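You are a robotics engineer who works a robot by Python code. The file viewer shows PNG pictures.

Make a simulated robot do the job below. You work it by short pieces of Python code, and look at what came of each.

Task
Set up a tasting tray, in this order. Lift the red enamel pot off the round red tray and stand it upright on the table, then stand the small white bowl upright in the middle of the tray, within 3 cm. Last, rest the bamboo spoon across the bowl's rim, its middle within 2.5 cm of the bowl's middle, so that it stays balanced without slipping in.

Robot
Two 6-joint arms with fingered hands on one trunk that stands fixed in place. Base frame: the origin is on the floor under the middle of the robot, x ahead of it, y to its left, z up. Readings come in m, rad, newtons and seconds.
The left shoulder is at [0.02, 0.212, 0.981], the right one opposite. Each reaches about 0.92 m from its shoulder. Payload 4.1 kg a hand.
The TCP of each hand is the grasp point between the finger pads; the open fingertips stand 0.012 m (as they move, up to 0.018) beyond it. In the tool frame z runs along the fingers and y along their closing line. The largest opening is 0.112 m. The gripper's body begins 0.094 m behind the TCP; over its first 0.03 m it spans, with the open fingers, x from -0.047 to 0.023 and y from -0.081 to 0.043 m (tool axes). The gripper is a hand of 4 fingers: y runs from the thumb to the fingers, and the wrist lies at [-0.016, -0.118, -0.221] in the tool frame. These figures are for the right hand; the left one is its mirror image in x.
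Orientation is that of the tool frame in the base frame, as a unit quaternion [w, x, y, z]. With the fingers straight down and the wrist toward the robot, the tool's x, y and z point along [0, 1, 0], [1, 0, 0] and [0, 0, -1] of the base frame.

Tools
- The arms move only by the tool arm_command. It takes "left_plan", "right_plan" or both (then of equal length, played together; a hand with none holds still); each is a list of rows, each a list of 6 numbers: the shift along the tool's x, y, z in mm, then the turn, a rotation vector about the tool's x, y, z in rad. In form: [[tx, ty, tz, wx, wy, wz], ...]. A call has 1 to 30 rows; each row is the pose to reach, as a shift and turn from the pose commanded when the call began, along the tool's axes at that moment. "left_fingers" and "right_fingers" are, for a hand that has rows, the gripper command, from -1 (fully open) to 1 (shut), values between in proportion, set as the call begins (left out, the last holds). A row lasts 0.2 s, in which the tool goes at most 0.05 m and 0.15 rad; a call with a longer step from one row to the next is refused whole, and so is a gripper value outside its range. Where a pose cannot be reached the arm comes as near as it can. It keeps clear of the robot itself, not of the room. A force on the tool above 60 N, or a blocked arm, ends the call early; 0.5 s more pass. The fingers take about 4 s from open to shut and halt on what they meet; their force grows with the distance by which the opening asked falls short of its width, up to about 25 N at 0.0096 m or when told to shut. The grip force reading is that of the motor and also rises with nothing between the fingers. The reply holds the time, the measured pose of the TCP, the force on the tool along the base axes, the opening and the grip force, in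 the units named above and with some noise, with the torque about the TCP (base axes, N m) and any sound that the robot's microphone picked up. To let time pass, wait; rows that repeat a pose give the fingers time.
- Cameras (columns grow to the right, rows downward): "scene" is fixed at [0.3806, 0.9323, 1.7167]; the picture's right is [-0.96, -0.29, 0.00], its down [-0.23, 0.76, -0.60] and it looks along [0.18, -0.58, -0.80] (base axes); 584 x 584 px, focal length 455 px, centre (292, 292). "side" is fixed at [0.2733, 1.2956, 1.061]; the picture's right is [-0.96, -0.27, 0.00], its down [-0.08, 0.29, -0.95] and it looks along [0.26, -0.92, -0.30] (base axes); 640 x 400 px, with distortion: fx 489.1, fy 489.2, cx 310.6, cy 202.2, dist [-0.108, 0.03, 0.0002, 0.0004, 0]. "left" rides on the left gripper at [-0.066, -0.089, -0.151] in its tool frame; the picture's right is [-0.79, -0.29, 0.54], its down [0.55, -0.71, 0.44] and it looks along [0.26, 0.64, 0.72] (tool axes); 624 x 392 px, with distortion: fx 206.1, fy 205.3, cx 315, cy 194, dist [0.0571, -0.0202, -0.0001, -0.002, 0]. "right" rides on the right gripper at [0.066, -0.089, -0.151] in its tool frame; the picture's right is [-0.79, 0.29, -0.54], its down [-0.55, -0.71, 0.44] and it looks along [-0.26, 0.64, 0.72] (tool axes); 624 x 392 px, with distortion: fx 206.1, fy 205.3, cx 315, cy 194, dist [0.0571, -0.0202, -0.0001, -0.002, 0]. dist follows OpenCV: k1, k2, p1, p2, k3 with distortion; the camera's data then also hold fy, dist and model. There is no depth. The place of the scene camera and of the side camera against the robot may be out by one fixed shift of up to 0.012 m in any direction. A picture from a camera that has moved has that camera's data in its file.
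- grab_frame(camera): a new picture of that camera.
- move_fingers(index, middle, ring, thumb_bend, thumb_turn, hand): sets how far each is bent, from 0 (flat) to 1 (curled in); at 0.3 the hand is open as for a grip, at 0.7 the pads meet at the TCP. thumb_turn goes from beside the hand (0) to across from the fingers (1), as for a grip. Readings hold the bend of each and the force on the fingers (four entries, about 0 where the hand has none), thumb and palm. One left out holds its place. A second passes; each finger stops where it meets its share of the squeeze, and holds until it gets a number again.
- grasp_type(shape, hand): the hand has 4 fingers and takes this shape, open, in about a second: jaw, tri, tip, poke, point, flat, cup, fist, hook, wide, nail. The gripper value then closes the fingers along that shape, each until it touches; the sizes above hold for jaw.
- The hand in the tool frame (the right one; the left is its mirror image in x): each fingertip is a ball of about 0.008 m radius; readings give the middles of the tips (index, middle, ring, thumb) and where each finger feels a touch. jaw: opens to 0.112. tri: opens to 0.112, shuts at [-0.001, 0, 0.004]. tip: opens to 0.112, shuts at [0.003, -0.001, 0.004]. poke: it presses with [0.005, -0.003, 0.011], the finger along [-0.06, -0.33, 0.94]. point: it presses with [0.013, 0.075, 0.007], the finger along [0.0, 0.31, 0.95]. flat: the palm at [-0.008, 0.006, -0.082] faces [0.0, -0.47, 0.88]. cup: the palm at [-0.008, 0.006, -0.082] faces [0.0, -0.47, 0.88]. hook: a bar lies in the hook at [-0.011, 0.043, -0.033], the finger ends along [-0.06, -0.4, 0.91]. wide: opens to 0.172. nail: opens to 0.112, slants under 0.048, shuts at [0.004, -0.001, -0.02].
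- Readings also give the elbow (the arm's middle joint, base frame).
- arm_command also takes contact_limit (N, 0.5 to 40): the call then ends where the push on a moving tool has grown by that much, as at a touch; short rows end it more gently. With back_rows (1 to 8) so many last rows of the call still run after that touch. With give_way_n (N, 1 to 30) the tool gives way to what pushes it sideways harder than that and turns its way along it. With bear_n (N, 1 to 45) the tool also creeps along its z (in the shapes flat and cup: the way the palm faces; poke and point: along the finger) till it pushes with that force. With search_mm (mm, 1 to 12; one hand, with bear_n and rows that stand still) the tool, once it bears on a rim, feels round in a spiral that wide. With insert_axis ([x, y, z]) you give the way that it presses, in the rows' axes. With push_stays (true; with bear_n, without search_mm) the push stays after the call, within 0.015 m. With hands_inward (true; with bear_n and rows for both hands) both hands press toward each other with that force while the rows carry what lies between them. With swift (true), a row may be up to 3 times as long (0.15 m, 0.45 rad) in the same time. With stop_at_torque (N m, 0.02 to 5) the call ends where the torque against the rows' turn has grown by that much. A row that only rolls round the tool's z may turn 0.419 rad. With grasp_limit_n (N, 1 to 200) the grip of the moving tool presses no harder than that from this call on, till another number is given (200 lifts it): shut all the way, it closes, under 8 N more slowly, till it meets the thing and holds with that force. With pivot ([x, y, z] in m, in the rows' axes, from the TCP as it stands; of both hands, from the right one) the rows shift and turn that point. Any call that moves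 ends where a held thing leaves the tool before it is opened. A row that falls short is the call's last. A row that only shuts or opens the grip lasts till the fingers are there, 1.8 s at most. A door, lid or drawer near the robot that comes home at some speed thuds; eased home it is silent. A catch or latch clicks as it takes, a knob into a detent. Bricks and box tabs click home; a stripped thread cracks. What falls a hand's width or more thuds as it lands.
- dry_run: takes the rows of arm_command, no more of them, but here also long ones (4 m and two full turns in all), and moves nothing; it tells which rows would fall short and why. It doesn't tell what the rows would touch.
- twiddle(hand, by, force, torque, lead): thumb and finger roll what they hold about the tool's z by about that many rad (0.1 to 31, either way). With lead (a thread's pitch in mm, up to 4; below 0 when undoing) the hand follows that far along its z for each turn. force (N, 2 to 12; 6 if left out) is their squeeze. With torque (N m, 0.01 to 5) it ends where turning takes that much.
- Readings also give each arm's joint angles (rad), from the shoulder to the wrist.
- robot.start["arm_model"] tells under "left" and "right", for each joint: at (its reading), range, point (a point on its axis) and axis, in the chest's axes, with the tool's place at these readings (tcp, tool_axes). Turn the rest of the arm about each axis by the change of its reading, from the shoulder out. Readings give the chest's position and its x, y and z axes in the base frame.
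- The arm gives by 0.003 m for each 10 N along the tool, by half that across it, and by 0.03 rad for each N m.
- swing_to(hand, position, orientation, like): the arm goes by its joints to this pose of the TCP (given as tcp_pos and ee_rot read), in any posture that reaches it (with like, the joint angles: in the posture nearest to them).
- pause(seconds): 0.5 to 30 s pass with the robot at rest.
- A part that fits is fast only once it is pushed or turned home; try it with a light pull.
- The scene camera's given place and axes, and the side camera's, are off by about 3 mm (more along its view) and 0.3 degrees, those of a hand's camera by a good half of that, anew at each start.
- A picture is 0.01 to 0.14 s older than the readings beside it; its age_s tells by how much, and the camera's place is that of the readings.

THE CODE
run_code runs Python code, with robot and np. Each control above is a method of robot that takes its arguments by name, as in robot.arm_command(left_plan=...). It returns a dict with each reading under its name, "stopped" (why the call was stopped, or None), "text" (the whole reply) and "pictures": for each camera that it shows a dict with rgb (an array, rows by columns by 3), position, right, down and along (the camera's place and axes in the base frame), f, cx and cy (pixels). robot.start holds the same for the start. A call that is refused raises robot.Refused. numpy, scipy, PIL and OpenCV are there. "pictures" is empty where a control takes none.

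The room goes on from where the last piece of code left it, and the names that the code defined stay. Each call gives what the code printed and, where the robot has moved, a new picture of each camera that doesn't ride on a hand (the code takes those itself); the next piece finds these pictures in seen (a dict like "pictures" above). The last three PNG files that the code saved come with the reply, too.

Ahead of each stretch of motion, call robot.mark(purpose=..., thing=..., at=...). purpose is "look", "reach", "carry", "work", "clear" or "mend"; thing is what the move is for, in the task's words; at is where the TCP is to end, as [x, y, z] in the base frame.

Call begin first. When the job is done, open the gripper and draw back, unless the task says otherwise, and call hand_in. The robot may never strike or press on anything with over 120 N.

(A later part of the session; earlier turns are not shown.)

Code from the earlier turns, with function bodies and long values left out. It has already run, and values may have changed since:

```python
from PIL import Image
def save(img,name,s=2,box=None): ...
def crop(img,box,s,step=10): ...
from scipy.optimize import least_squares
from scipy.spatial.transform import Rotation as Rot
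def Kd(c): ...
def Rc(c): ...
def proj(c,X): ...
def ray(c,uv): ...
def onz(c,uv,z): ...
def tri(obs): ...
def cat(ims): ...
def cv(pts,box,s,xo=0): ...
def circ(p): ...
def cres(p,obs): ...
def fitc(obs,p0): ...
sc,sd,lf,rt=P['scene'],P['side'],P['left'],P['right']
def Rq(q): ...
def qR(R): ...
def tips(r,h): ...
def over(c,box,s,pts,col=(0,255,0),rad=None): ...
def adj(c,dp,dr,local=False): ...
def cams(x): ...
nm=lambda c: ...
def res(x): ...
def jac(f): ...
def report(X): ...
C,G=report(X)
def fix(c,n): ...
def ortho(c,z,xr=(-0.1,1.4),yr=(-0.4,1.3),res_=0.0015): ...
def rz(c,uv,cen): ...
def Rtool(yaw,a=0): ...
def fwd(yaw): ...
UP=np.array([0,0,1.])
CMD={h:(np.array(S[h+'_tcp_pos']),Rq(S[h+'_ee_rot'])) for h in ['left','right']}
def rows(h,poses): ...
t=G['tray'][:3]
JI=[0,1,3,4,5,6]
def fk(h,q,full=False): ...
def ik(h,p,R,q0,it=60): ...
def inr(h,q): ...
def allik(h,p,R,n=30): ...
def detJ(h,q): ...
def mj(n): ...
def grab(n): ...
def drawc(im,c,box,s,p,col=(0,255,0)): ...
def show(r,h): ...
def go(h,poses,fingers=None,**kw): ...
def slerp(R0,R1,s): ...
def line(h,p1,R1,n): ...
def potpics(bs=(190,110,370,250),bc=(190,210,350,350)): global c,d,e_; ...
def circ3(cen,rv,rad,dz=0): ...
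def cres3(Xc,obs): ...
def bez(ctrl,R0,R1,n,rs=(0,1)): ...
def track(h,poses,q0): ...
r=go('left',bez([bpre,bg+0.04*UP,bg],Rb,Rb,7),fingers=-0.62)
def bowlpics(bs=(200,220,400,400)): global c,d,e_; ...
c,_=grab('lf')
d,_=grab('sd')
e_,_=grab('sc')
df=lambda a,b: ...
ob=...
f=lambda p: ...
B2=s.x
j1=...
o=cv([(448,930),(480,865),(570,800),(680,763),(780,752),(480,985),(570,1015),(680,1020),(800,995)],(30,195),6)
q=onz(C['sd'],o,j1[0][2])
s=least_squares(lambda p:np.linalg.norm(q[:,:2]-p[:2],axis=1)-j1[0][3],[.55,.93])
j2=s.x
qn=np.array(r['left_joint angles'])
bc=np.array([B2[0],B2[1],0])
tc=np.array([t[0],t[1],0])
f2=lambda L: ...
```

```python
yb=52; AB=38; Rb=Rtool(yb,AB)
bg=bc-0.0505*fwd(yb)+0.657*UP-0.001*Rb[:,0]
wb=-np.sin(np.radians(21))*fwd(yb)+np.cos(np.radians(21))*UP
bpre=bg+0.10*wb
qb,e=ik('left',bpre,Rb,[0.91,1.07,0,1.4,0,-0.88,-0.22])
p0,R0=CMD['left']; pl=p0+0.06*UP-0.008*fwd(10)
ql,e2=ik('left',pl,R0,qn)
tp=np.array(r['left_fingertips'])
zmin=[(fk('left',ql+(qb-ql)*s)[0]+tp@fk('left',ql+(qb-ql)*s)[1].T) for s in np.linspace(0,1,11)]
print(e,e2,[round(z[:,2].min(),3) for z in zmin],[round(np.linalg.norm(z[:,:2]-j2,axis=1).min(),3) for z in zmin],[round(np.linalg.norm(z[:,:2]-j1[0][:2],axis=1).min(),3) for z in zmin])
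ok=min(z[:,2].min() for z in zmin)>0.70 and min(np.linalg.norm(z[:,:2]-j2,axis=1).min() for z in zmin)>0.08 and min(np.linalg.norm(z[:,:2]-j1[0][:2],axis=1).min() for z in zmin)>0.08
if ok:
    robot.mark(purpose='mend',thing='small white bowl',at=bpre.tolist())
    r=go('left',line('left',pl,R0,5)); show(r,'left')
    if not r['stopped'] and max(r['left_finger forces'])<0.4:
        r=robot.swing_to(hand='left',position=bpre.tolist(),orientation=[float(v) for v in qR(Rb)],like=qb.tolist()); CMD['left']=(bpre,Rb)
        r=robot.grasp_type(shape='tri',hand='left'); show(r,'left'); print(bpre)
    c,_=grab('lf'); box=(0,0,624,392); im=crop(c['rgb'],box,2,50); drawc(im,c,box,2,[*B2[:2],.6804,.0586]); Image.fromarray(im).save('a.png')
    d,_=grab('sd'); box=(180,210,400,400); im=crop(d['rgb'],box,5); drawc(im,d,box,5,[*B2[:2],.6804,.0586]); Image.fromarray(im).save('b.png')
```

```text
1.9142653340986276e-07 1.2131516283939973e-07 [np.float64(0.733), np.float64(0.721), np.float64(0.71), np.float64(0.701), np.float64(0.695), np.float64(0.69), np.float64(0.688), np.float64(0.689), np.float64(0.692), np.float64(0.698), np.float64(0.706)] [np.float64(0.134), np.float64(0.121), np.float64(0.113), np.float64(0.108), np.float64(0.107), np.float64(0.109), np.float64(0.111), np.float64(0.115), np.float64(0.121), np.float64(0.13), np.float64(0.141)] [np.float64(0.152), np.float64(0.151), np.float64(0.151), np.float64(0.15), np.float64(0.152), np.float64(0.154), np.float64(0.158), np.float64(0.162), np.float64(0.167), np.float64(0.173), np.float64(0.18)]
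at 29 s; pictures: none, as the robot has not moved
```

```python
dr=np.array([np.hypot(np.maximum(np.linalg.norm(z[:,:2]-bc[:2],axis=1)-.0586,0),np.maximum(z[:,2]-.68,0)) for z in zmin]); print(dr.min(0))
if dr.min()>0.03:
    robot.mark(purpose='mend',thing='small white bowl',at=bpre.tolist())
    r=go('left',line('left',pl,R0,5)); show(r,'left')
    if not r['stopped'] and max(r['left_finger forces'])<0.4:
        r=robot.swing_to(hand='left',position=bpre.tolist(),orientation=[float(v) for v in qR(Rb)],like=qb.tolist()); CMD['left']=(bpre,Rb)
        robot.mark(purpose='reach',thing='small white bowl',at=bg.tolist())
        r=robot.grasp_type(shape='tri',hand='left'); show(r,'left'); print(bpre)
    c,_=grab('lf'); box=(0,0,624,392); im=crop(c['rgb'],box,2,50); drawc(im,c,box,2,[*B2[:2],.6804,.0586]); Image.fromarray(im).save('a.png')
    d,_=grab('sd'); box=(180,210,400,400); im=crop(d['rgb'],box,5); drawc(im,d,box,5,[*B2[:2],.6804,.0586]); Image.fromarray(im).save('b.png')
```

```text
[0.0362 0.0388 0.044  0.0881]
stopped None clock 30.5
left_tcp_pos [0.4525, 0.7478, 0.7282]
left_ee_rot [-0.001, 0.609, 0.793, 0.001]
left_contact_force [0.0, -0.6, -0.6]
left_moment [0.01, -0.03, 0.0]
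left_grip_width 0.1383
left_finger_force 0.2
left_shape wide
left_bend [0.24, 0.23, 0.22, 0.0, 1.0]
left_finger forces [0.1, 0.0, 0.0, 0.0, 0.0, 0.1]
left_fingertips [[-0.0123, 0.0768, -0.004], [0.011, 0.0781, -0.0042], [0.0351, 0.0771, -0.0072], [0.0006, -0.078, -0.0051]]
left_joint angles [0.913, 0.887, 0.0, 0.935, 0.382, 0.574, -1.009]
left_elbow [0.2102, 0.5152, 1.0908]
left joints allow a turn about the tool's z of [0.349, -0.175]
["left joints allow a turn about the tool's z of: [0.349, -0.175]"]
stopped None clock 34.0
left_tcp_pos [0.4411, 0.7683, 0.7495]
left_ee_rot [0.105, 0.308, 0.894, 0.307]
left_contact_force [0.3, -0.1, 0.4]
left_moment [0.03, -0.04, -0.01]
left_grip_width 0.1074
left_finger_force 0.1
left_shape tri
left_bend [0.3, 0.3, 0.91, 0.33, 0.97]
left_finger forces [0.1, 0.0, 0.1, 0.0, 0.1, 0.0]
left_fingertips [[-0.0125, 0.0633, 0.0044], [0.0108, 0.0642, 0.0042], [0.0284, -0.0194, -0.0396], [-0.0022, -0.0636, 0.002]]
left_joint angles [0.86, 0.826, 0.0, 1.712, 0.093, -0.986, -0.265]
left_elbow [0.2144, 0.5023, 1.1156]
[0.4414 0.7685 0.7504]
at 34 s; pictures: scene, side, a.png, b.png
```

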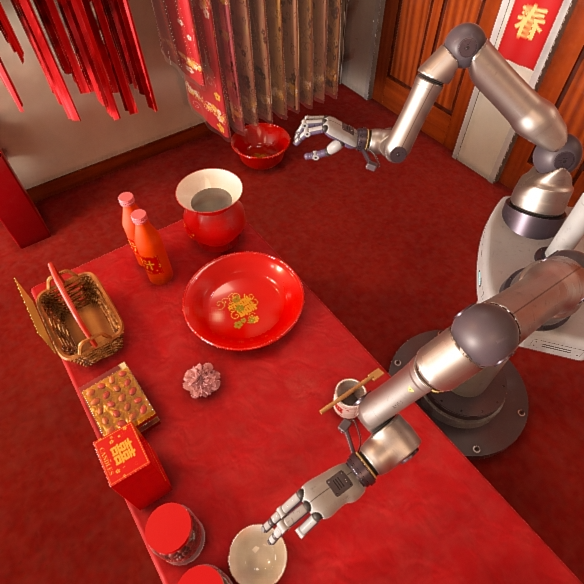

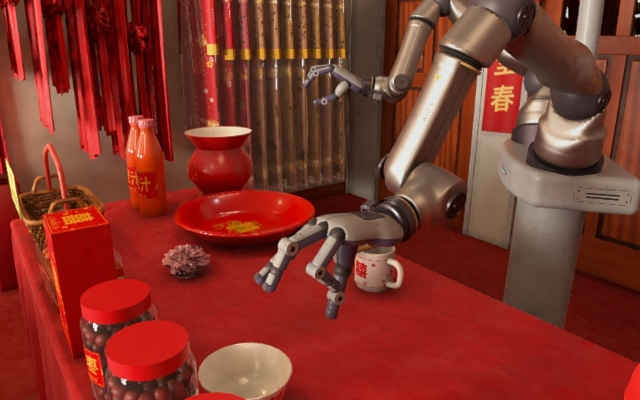

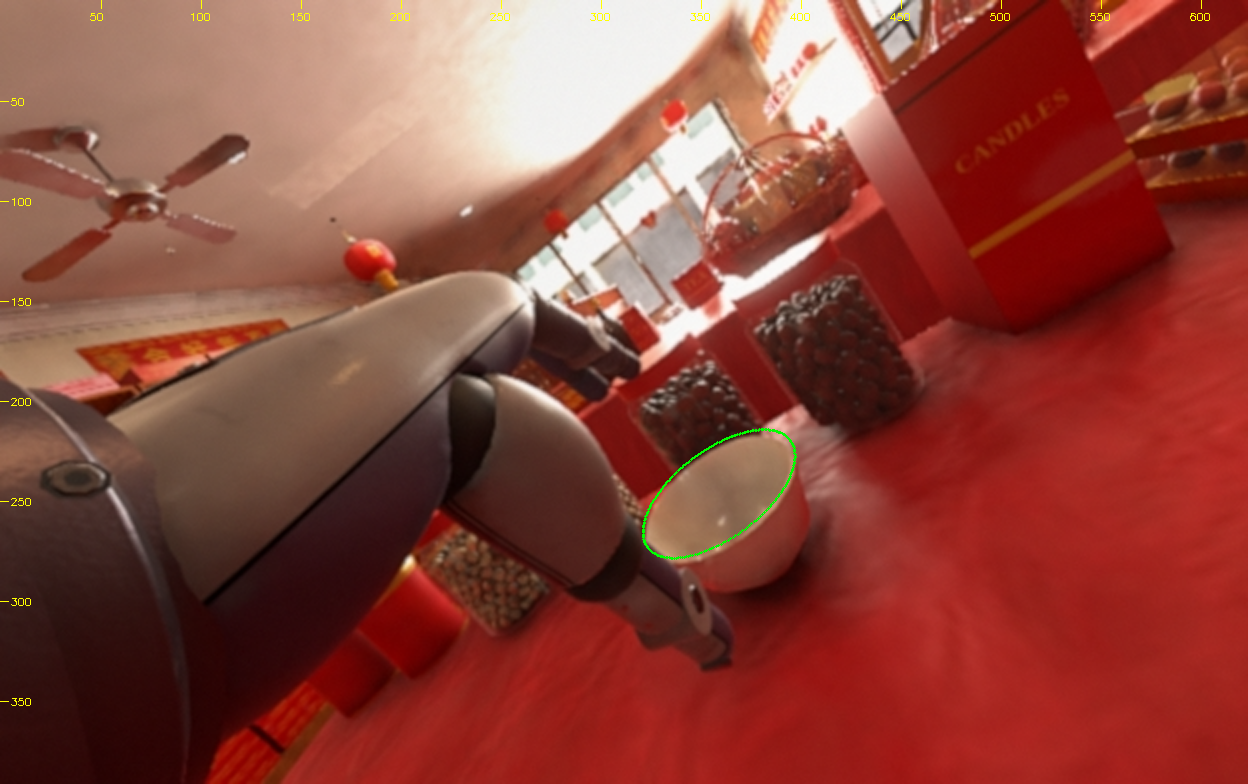

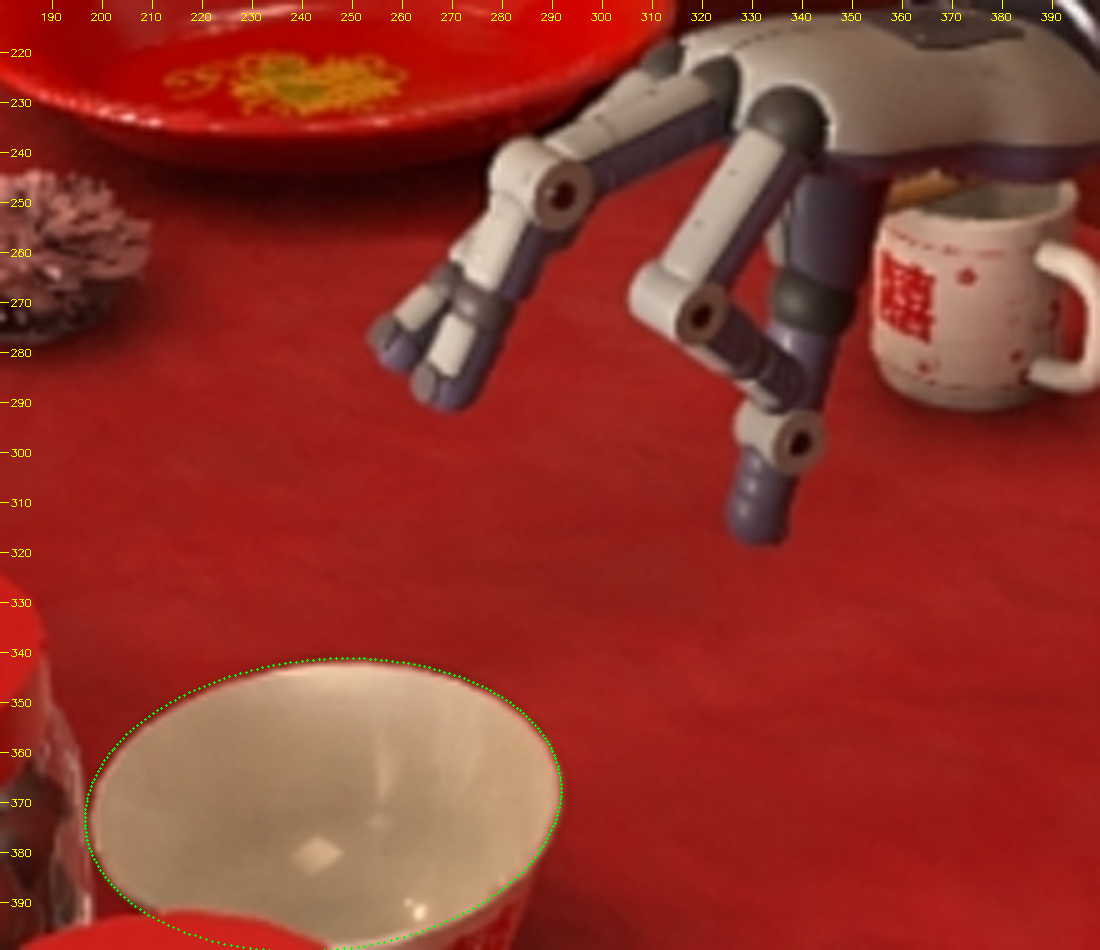

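```python
r=go('left',line('left',bg,Rb,14),fingers=0.45); show(r,'left'); print(bg)
def bowlpics(cen,bs=(180,230,400,400)):
    global c,d,e_
    c,_=grab('lf'); d,_=grab('sd'); e_,_=grab('sc')
    box=(220,100,470,392); im=crop(c['rgb'],box,3,50); drawc(im,c,box,3,[*cen,.0586]); Image.fromarray(im).save('a.png')
    im=crop(d['rgb'],bs,5); drawc(im,d,bs,5,[*cen,.0586]); Image.fromarray(im).save('b.png')
bowlpics([*B2[:2],.6804])
```

```text
stopped None clock 37.1
left_tcp_pos [0.4634, 0.7978, 0.6583]
left_ee_rot [0.105, 0.308, 0.894, 0.307]
left_contact_force [0.3, -0.9, -0.6]
left_moment [-0.02, 0.01, -0.01]
left_grip_width 0.0302
left_finger_force 0.1
left_shape tri
left_bend [0.59, 0.59, 0.94, 0.6, 1.0]
left_finger forces [0.0, 0.0, 0.0, 0.0, 0.0, 0.0]
left_fingertips [[-0.0078, 0.023, 0.0043], [0.0111, 0.0237, 0.0039], [0.0269, -0.0211, -0.0449], [0.0003, -0.024, 0.0028]]
left_joint angles [0.899, 1.098, 0.0, 1.393, 0.045, -0.935, -0.241]
left_elbow [0.2362, 0.5163, 1.017]
left joints allow a turn about the tool's z of [1.92, -2.094]
["left joints allow a turn about the tool's z of: [1.92, -2.094]"]
[0.4635 0.7968 0.657 ]
at 37 s; pictures: scene, side, a.png, b.png
```

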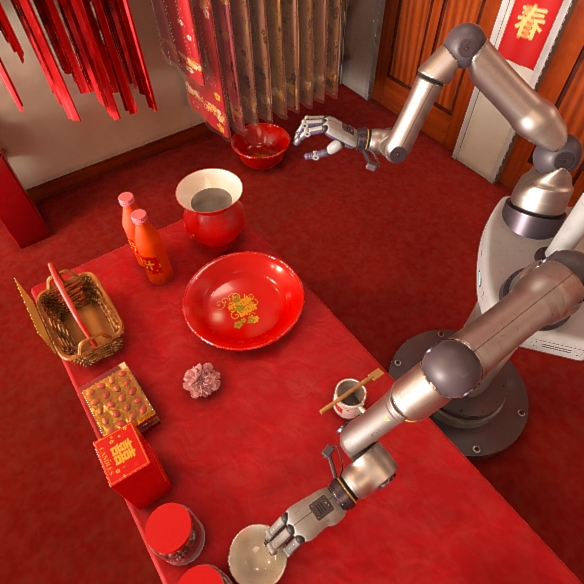

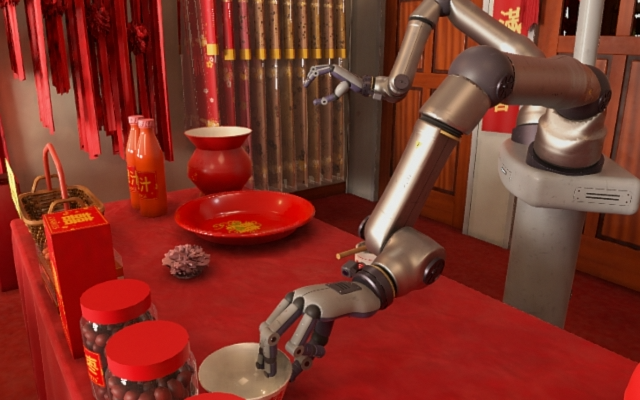

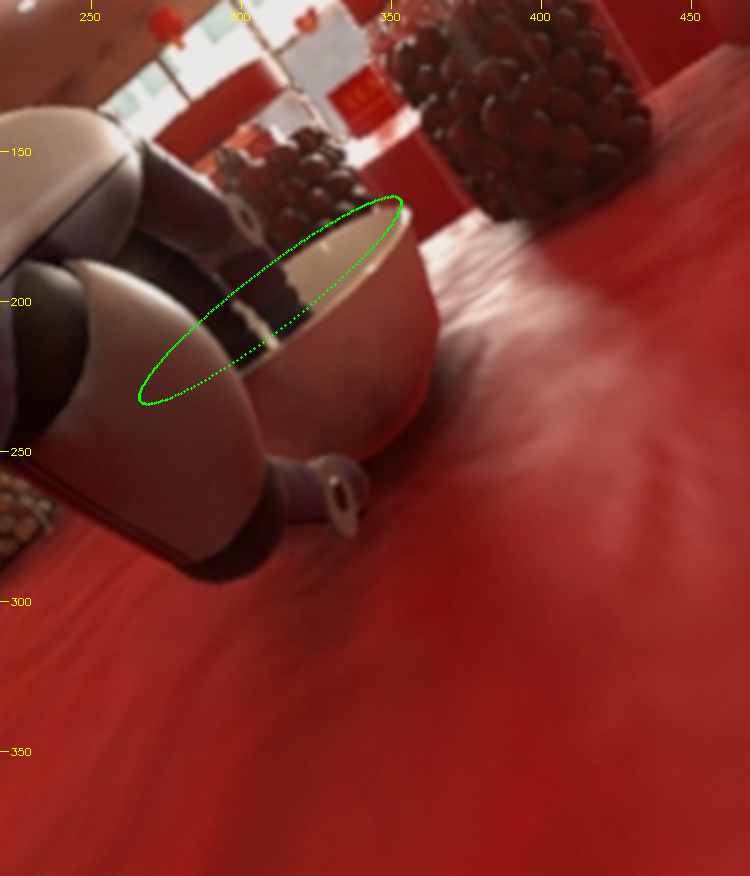

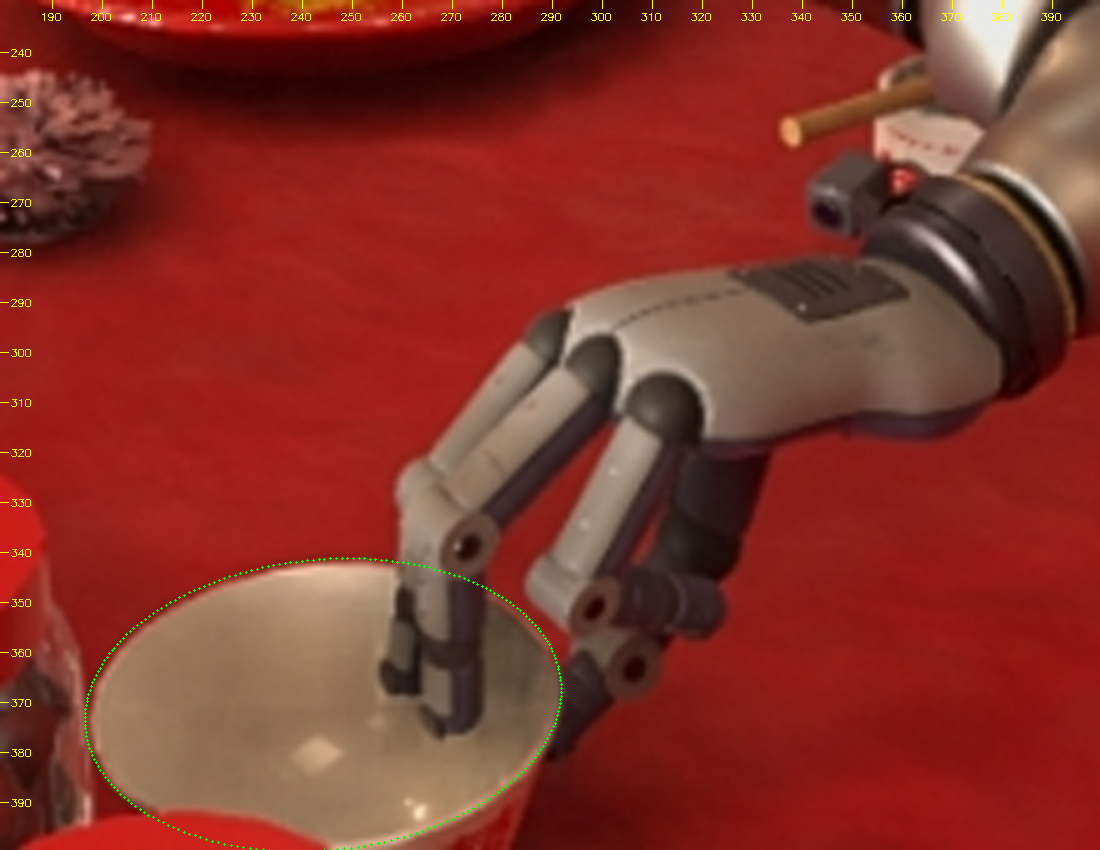

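```python
r=go('left',[CMD['left']],fingers=1.0,grasp_limit_n=20); show(r,'left')
bowlpics([*B2[:2],.6804])
```

```text
stopped None clock 39.1
left_tcp_pos [0.4632, 0.7977, 0.658]
left_ee_rot [0.105, 0.308, 0.895, 0.306]
left_contact_force [-0.2, -0.7, 0.5]
left_mean force [0.0, 0.2, 0.2]
left_moment [-0.07, 0.07, -0.06]
left_grip_width 0.0011
left_finger_force 20.7
left_shape tri
left_bend [0.7, 0.7, 0.99, 0.71, 1.0]
left_finger forces [9.8, 7.6, 0.0, 0.1, 17.7, 0.0]
left_fingertips [[-0.0075, 0.0074, 0.0042], [0.0108, 0.0086, 0.0038], [0.0271, -0.0243, -0.0561], [-0.0007, -0.006, 0.0029]]
left_touch [[-0.0083, 0.0026, 0.0031], [0.0104, 0.0026, 0.0024], None, [-0.0014, -0.0009, 0.0042]]
left_joint angles [0.899, 1.098, 0.0, 1.393, 0.045, -0.934, -0.243]
left_elbow [0.2362, 0.5163, 1.017]
left joints allow a turn about the tool's z of [1.92, -2.094]
["left joints allow a turn about the tool's z of: [1.92, -2.094]"]
at 39 s; pictures: scene, side, a.png, b.png
```

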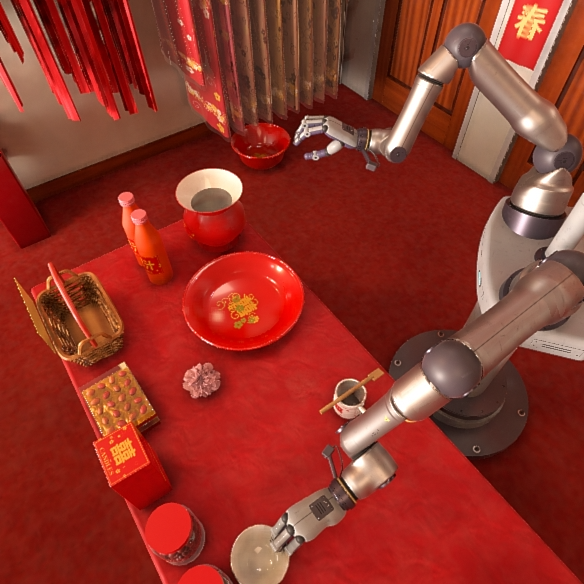

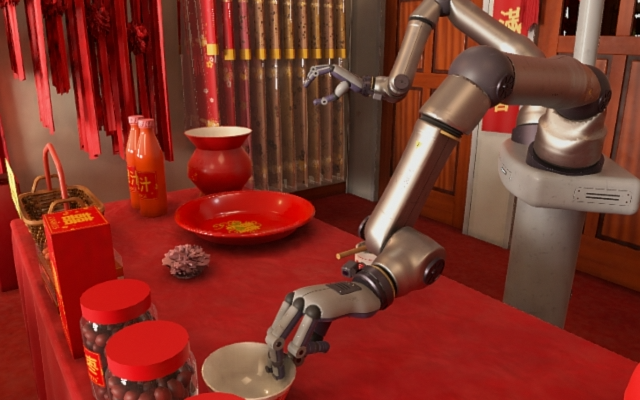

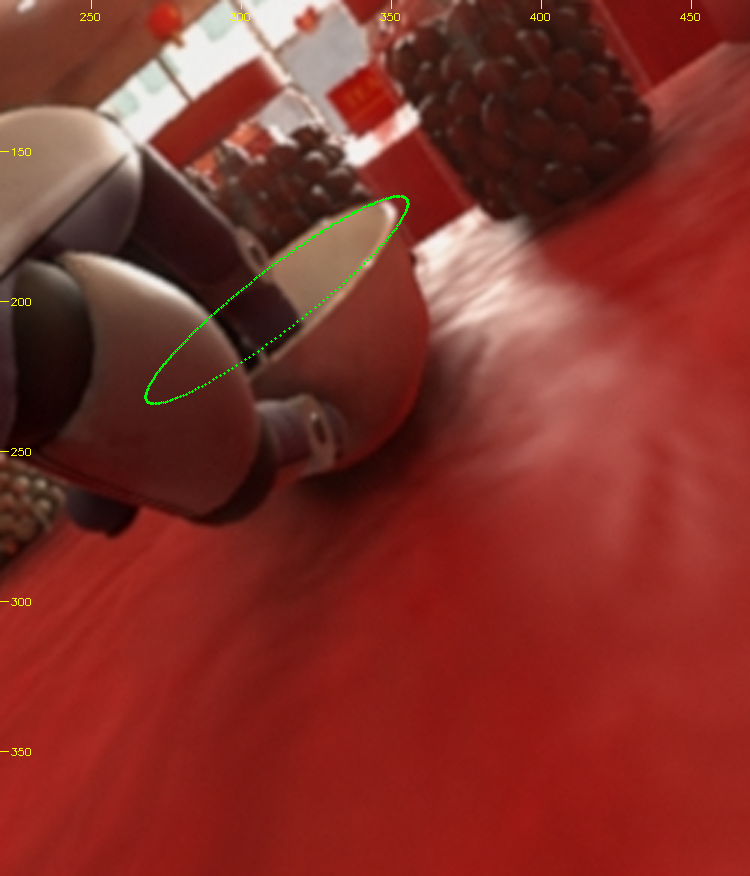

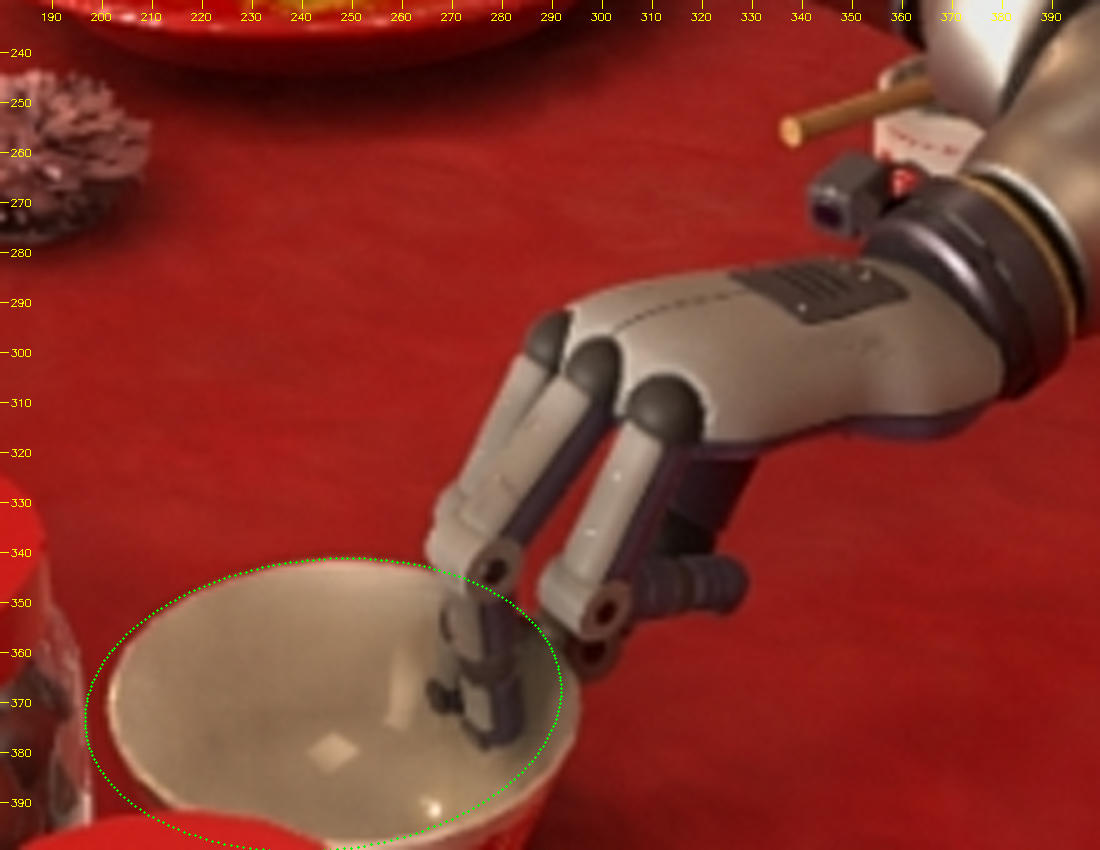

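```python
yt=-5; Rt=Rtool(yt,AB); tg=tc-0.0495*fwd(yt)+0.662*UP
p0,R0=CMD['left']; ph=tg+0.03*UP
carry=bez([p0,p0+0.13*UP-0.02*fwd(52),p0+0.16*UP-0.02*fwd(52),(p0+ph)/2+0.12*UP+0.03*fwd(25),ph+0.12*UP,ph],R0,Rt,28,rs=(0.08,0.97))
T=track('left',carry,r['left_joint angles']); print(T[:,6].min(),T[:,7].max())
sp=np.linspace(G['hend'],(G['c1']+G['c2'])/2,20); bl=R0.T@(bc+0.65*UP-p0); out=[]
for (p,R),q in zip(carry,T):
    qq=np.zeros(7); qq[JI]=q[:6]; pts=fk('left',qq,True)[2]; cam=p+R@[-.066,-.089,-.151]; bw=p+R@bl
    out.append([*bw,np.linalg.norm(sp-cam,axis=1).min(),min(np.linalg.norm(sp-x,axis=1).min() for x in pts[4:]),np.linalg.norm(bw[:2]-j2),np.linalg.norm(bw[:2]-j1[0][:2]),np.linalg.norm(bw[:2]-G['b1'][:2]),np.linalg.norm(bw[:2]-tc[:2])])
out=np.array(out); print(np.round(out[::2],3))
dr=robot.dry_run(left_plan=rows('left',carry))['text']; print(dr)
if dr.startswith('every') and out[:,3].min()>0.07 and out[:,4].min()>0.1 and out[:,5].min()>0.112 and out[:,6].min()>0.14:
    robot.mark(purpose='carry',thing='small white bowl',at=tg.tolist())
    r=go('left',carry); show(r,'left')
    c,_=grab('lf'); d,_=grab('sd'); e_,_=grab('sc')
    Image.fromarray(crop(c['rgb'],(260,140,400,280),7)).save('a.png')
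    Image.fromarray(cat([crop(d['rgb'],(205,160,305,240),9),crop(e_['rgb'],(205,250,295,330),9)])).save('b.png')
```

```text
0.038434505125506585 7.803670767421295e-06
[[0.494 0.837 0.652 0.109 0.18  0.114 0.168 0.245 0.648]
 [0.492 0.835 0.671 0.113 0.187 0.117 0.17  0.246 0.646]
 [0.49  0.828 0.707 0.124 0.2   0.123 0.172 0.246 0.641]
 [0.501 0.801 0.751 0.144 0.214 0.141 0.167 0.229 0.612]
 [0.529 0.747 0.776 0.149 0.205 0.184 0.168 0.198 0.551]
 [0.565 0.679 0.786 0.152 0.188 0.249 0.197 0.183 0.474]
 [0.602 0.604 0.789 0.163 0.176 0.326 0.253 0.203 0.391]
 [0.638 0.527 0.787 0.182 0.175 0.408 0.324 0.253 0.306]
 [0.671 0.451 0.781 0.207 0.185 0.49  0.4   0.318 0.223]
 [0.7   0.38  0.771 0.234 0.194 0.566 0.472 0.385 0.147]
 [0.723 0.318 0.756 0.257 0.201 0.631 0.536 0.446 0.081]
 [0.739 0.271 0.733 0.273 0.204 0.681 0.585 0.494 0.031]
 [0.746 0.245 0.706 0.275 0.198 0.707 0.611 0.519 0.005]
 [0.747 0.241 0.687 0.275 0.191 0.711 0.615 0.523 0.001]]
every row is in reach
left fingertips at the last pose, as now bent (base frame): [[0.704, 0.237, 0.693], [0.707, 0.255, 0.694], [0.646, 0.276, 0.721], [0.694, 0.244, 0.686]]
stopped None clock 45.2
left_tcp_pos [0.6981, 0.2457, 0.6924]
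left_ee_rot [0.238, 0.698, 0.639, 0.219]
left_contact_force [-0.2, 0.6, -2.0]
left_moment [0.0, 0.09, -0.04]
left_grip_width 0.0012
left_finger_force 20.0
left_shape tri
left_bend [0.7, 0.7, 1.0, 0.71, 1.0]
left_finger forces [10.6, 7.4, 0.1, 0.0, 17.9, 0.0]
left_fingertips [[-0.0075, 0.0074, 0.0042], [0.0108, 0.0086, 0.0038], [0.0288, -0.0236, -0.0633], [-0.0008, -0.0062, 0.0029]]
left_touch [[-0.0081, 0.0035, 0.0021], [0.0112, 0.0032, 0.0029], None, [-0.0008, -0.0004, 0.0041]]
left_joint angles [0.147, 1.168, 0.0, 1.745, -0.145, -1.066, -0.332]
left_elbow [0.3715, 0.3001, 1.0668]
left joints allow a turn about the tool's z of [2.094, -3.142]
["left joints allow a turn about the tool's z of: [2.094, -3.142]"]
at 45 s; pictures: scene, side, a.png, b.png
```

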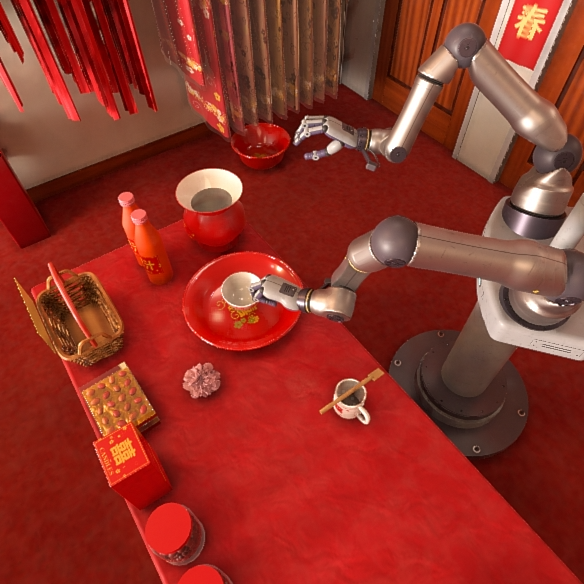

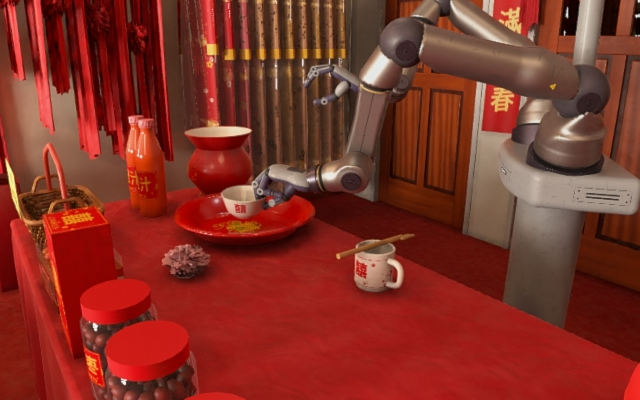

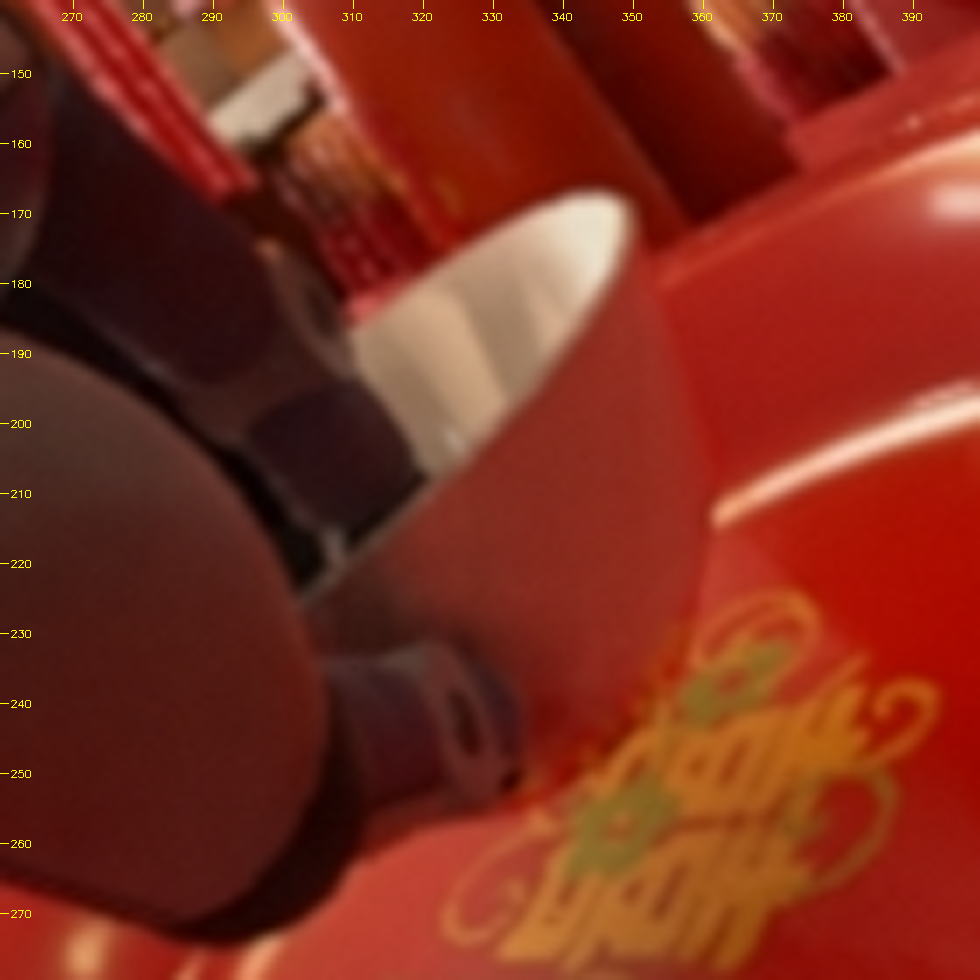

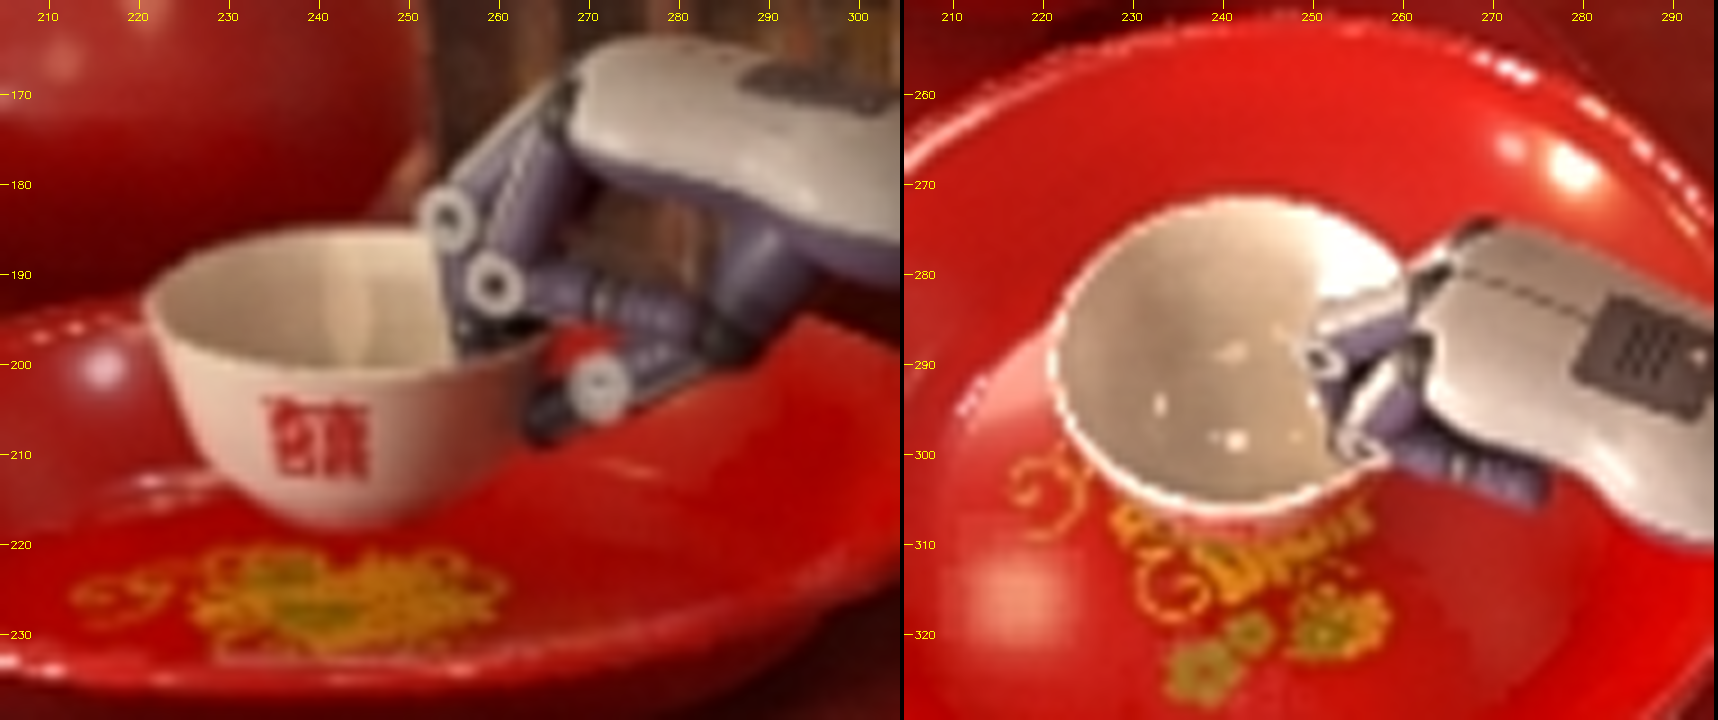

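```python
ob=[(d,cv([(143,305),(175,265),(240,238),(330,225),(410,228),(185,352),(260,374),(340,380),(430,372),(500,355),(548,325)],(205,160),9)),
    (e_,cv([(1047,360),(1070,290),(1140,225),(1245,194),(1330,210),(1395,260),(1065,430),(1130,493),(1235,519),(1310,503),(1385,460)],(205,250),9,904))]
oc=[(c,cv([(360,322),(430,270),(510,218),(590,190),(630,212),(622,270),(560,365),(480,452),(400,525),(310,603)],(260,140),7))]
for o in [ob,ob+oc]:
    f=lambda p:cres3(circ3(p[:3],p[3:5],0.0586),o)
    s=least_squares(f,[.745,.24,.715,0,0],jac=jac(f)); print(s.x,np.sqrt(np.mean(s.fun**2)))
    if o is ob: B3=s.x
print(G['tray'])
```

```text
[ 0.7439  0.2467  0.7175 -0.0738 -0.0312] 0.23585563105071367
[ 0.7441  0.2474  0.7161 -0.0492 -0.062 ] 0.6215411146893253
[0.7462 0.2405 0.6695 0.1741]
at 45 s; pictures: none, as the robot has not moved
```

```python
Rd=Rot.from_rotvec([0.062,0.042,0]).as_matrix()
p0,R0=CMD['left']; rim=np.array([0.744,0.247,0.717])
pe=np.array([*tc[:2],0.684])+Rd@(p0-rim); Re=Rd@R0; print(pe)
p1=pe+0.008*UP
ps=[(p0+(p1-p0)*s,slerp(R0,Re,s)) for s in [0.15,0.36,0.58,0.8,1.0]]+[(p1-z*UP,Re) for z in np.cumsum([3,2,1.5,1.5,1.5,1.5,1.5,1.5,1.5])/1000]
r=go('left',ps,contact_limit=2.0); show(r,'left')
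c,_=grab('lf'); d,_=grab('sd'); e_,_=grab('sc')
b1=(205,160,305,240); b2=(205,250,295,330); i1=crop(d['rgb'],b1,9); i2=crop(e_['rgb'],b2,9)
for p in [[*tc[:2],.684,.0586]]: drawc(i1,d,b1,9,p); drawc(i2,e_,b2,9,p)
Image.fromarray(cat([i1,i2])).save('b.png')
```

```text
[0.698  0.2398 0.6609]
stopped stopped in row 11 (left hand): the force on the tool changed by as much as was asked; the commanded pose now lies on the row's line, as far along as the tool got clock 48.0
left_tcp_pos [0.6981, 0.2402, 0.6609]
left_ee_rot [0.206, 0.708, 0.636, 0.226]
left_contact_force [0.5, 0.7, -0.6]
left_moment [0.02, 0.04, 0.01]
left_grip_width 0.0012
left_finger_force 20.3
left_shape tri
left_bend [0.7, 0.7, 1.0, 0.71, 1.0]
left_finger forces [10.6, 7.2, 0.0, 0.0, 17.5, 0.0]
left_fingertips [[-0.0075, 0.0074, 0.0042], [0.012, 0.0081, 0.0032], [0.0288, -0.0236, -0.0633], [-0.0008, -0.0062, 0.0029]]
left_touch [[-0.0079, 0.0026, 0.0026], [0.0102, 0.0027, 0.002], None, [-0.0005, -0.0012, 0.0039]]
left_joint angles [0.136, 1.234, 0.0, 1.681, -0.103, -1.035, -0.403]
left_elbow [0.3791, 0.2919, 1.046]
left joints allow a turn about the tool's z of [2.094, -3.316]
["left joints allow a turn about the tool's z of: [2.094, -3.316]", "stopped in row 11 (left hand): the force on the tool changed by as much as was asked; the commanded pose now lies on the row's line, as far along as the tool got"]
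at 48 s; pictures: scene, side, b.png
```

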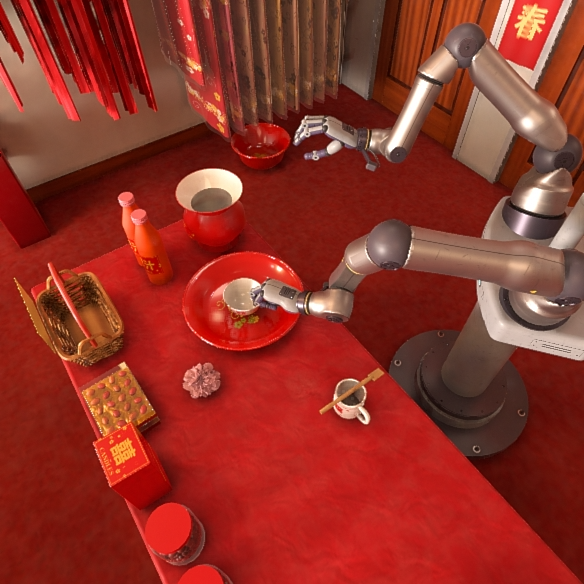

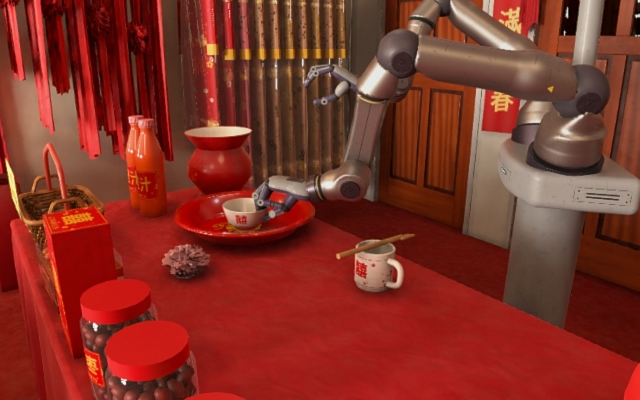

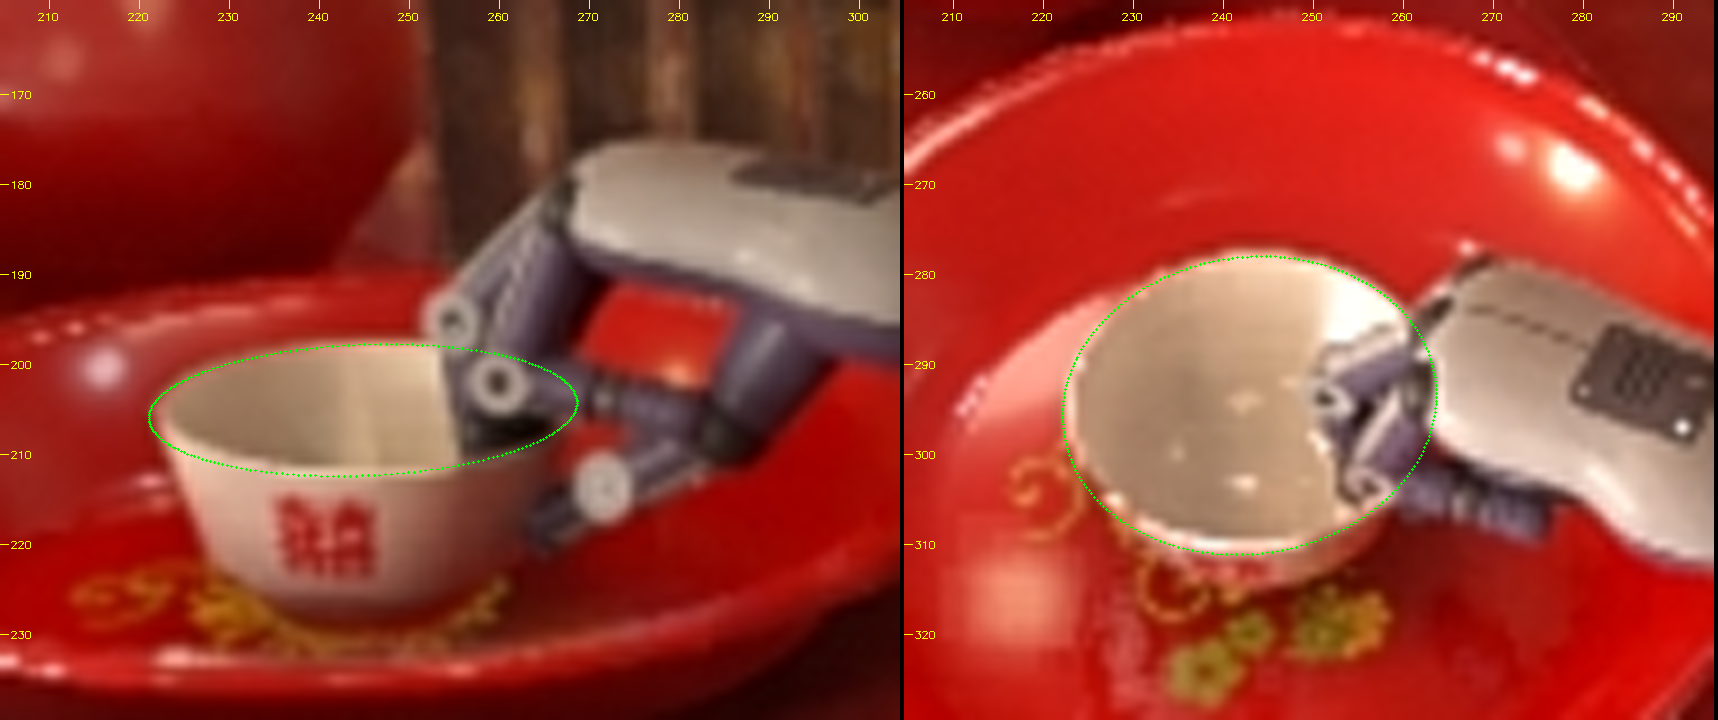

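```python
H=G['hend']; E=(G['c1']+G['c2'])/2; u=(H-E)*[1,1,0]; Ls=np.linalg.norm(u); u/=Ls; ys=np.degrees(np.arctan2(u[1],u[0]))-90; M=(H+E)/2; print(Ls,ys,M)
p0,R0=CMD['left']; wt=-np.sin(np.radians(21))*fwd(yt)+np.cos(np.radians(21))*UP
for AS in [10,14,18]:
    Rs=Rtool(ys,AS); sg=np.array([M[0],M[1],0.705])-0.0025*Rs[:,2]; spre=sg+0.035*UP
    path=bez([p0,p0+0.08*wt,p0+0.16*wt,(p0+spre)/2+0.11*UP,spre+0.08*UP,spre],R0,Rs,20,rs=(0.12,0.95))
    T=track('left',path+[(sg,Rs)],r['left_joint angles']); print(AS,T[:,6].min(),T[:,7].max(),T[-1],np.abs(np.diff(T[:,:6],axis=0)).max())
    q=np.zeros(7); q[JI]=T[-1,:6]
    for y2 in [-38,-30,-20]:
        pe=tc+0.692*UP; T2=track('left',bez([sg,sg+0.06*UP,pe+0.08*UP,pe],Rs,Rtool(y2,AS),20),q); print('    ',y2,round(T2[:,6].min(),4),T2[:,7].max(),T2[-1])
```

```text
0.1875185697563293 -38.062505010291396 [0.3896 0.4507 0.7048]
10 0.021879575794344772 7.305522719627964e-06 [ 0.966   0.6324  2.1637 -1.7544 -0.6329  0.1198  0.0238  0.    ] 0.22816205018910818
     -38 0.0145 9.721553206808708e-06 [ 0.3158  1.258   1.0256 -2.2361 -0.4735  1.3037  0.0145  0.    ]
     -30 0.0107 9.791751789227303e-06 [ 0.2594  1.1943  1.2301 -1.802  -0.2794  0.9923  0.0107  0.    ]
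     -20 0.0102 9.055918568015036e-06 [ 0.1403  1.1641  1.3041 -0.8891 -0.1255  0.2939  0.0103  0.    ]
14 0.02391326162930424 9.902432050757414e-06 [ 1.0019  0.6546  2.1529 -1.7598 -0.7119  0.0891  0.0266  0.    ] 0.218194209221382
     -38 0.0162 8.976659468485371e-06 [ 0.3137  1.2359  1.1318 -1.9476 -0.4581  1.0148  0.0162  0.    ]
     -30 0.0157 8.894045376802413e-06 [ 0.2436  1.1817  1.296  -1.4418 -0.3149  0.6439  0.0157  0.    ]
     -20 0.0147 8.973764940278217e-06 [ 0.1433  1.159   1.3347 -0.7088 -0.2133  0.1109  0.0147  0.    ]
18 0.02566943744365861 8.036736868650191e-06 [ 1.0364  0.6804  2.1384 -1.7704 -0.7903  0.0639  0.0294  0.    ] 0.21049439171327755
     -38 0.0196 9.267477370096832e-06 [ 0.3143  1.2271  1.1961 -1.7223 -0.4875  0.7893  0.0196  0.    ]
     -30 0.0205 9.864550376920165e-06 [ 0.2443  1.1795  1.3325 -1.2447 -0.383   0.4467  0.0205  0.    ]
     -20 0.0197 9.695434687653791e-06 [ 0.1554  1.1574  1.3734 -0.6355 -0.3166  0.0261  0.0197  0.    ]
at 48 s; pictures: none, as the robot has not moved
```

```python
AS=12; Rs=Rtool(ys,AS); sg=np.array([M[0],M[1],0.705])-0.0025*Rs[:,2]-0.003*u; spre=sg+0.035*UP
path=bez([p0,p0+0.08*wt,p0+0.16*wt,(p0+spre)/2+0.11*UP,spre+0.08*UP,spre],R0,Rs,20,rs=(0.12,0.95))
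dr=robot.dry_run(left_plan=rows('left',path))['text']; print(dr)
if dr.startswith('every'):
    robot.mark(purpose='clear',thing='small white bowl',at=p0.tolist())
    r=go('left',[CMD['left']],fingers=0.55); show(r,'left')
    if r['left_grip_width']>0.018 and max(r['left_finger forces'])<0.5:
        robot.mark(purpose='reach',thing='bamboo spoon',at=sg.tolist())
        CMD['left']=(np.array(r['left_tcp_pos']),Re)
        r=go('left',path); show(r,'left'); print(spre,np.array(qR(Rs)))
def spoonpics():
    global c,d,e_
    c,_=grab('lf'); d,_=grab('sd'); e_,_=grab('sc')
    box=(220,130,480,392); im=over(c,box,4,[H,G['c1'],G['c2'],M]); drawc(im,c,box,4,G['mug']); Image.fromarray(im).save('a.png')
    Image.fromarray(cat([over(d,(320,180,440,300),7,[H,G['c1'],G['c2'],M]),over(e_,(300,330,420,450),7,[H,G['c1'],G['c2'],M])])).save('b.png')
spoonpics()
```

```text
every row is in reach
left fingertips at the last pose, as now bent (base frame): [[0.389, 0.438, 0.741], [0.401, 0.452, 0.742], [0.376, 0.493, 0.8], [0.382, 0.451, 0.739]]
stopped None clock 49.7
left_tcp_pos [0.6982, 0.2401, 0.661]
left_ee_rot [0.206, 0.708, 0.637, 0.227]
left_contact_force [0.5, 0.0, 0.0]
left_mean force [-0.12, 0.14, 0.24]
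left_moment [0.01, 0.01, -0.02]
left_grip_width 0.0265
left_finger_force 0.1
left_shape tri
left_bend [0.61, 0.61, 0.94, 0.6, 1.0]
left_finger forces [0.0, 0.0, 0.1, 0.0, 0.1, 0.0]
left_fingertips [[-0.0078, 0.0201, 0.0041], [0.0105, 0.0194, 0.004], [0.0268, -0.0225, -0.0464], [-0.0002, -0.0211, 0.003]]
left_joint angles [0.138, 1.234, 0.0, 1.681, -0.105, -1.037, -0.403]
left_elbow [0.3791, 0.2919, 1.046]
left joints allow a turn about the tool's z of [2.094, -3.316]
["left joints allow a turn about the tool's z of: [2.094, -3.316]"]
stopped None clock 54.1
left_tcp_pos [0.387, 0.4491, 0.7419]
left_ee_rot [0.093, 0.894, 0.437, 0.045]
left_contact_force [-0.1, -0.3, 0.3]
left_moment [0.01, -0.01, -0.01]
left_grip_width 0.0265
left_finger_force 0.0
left_shape tri
left_bend [0.61, 0.61, 0.94, 0.6, 1.0]
left_finger forces [0.0, 0.0, 0.0, 0.1, 0.1, 0.0]
left_fingertips [[-0.0078, 0.0201, 0.0041], [0.0105, 0.0194, 0.004], [0.0269, -0.0222, -0.0453], [-0.0002, -0.0211, 0.003]]
left_joint angles [0.977, 0.553, 0.0, 2.19, -1.822, -0.679, 0.197]
left_elbow [0.1473, 0.4902, 1.1953]
left joints allow a turn about the tool's z of [1.047, -4.014]
["left joints allow a turn about the tool's z of: [1.047, -4.014]"]
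[0.3873 0.4486 0.7424] [0.094  0.8941 0.4355 0.0458]
at 54 s; pictures: scene, side, a.png, b.png
```

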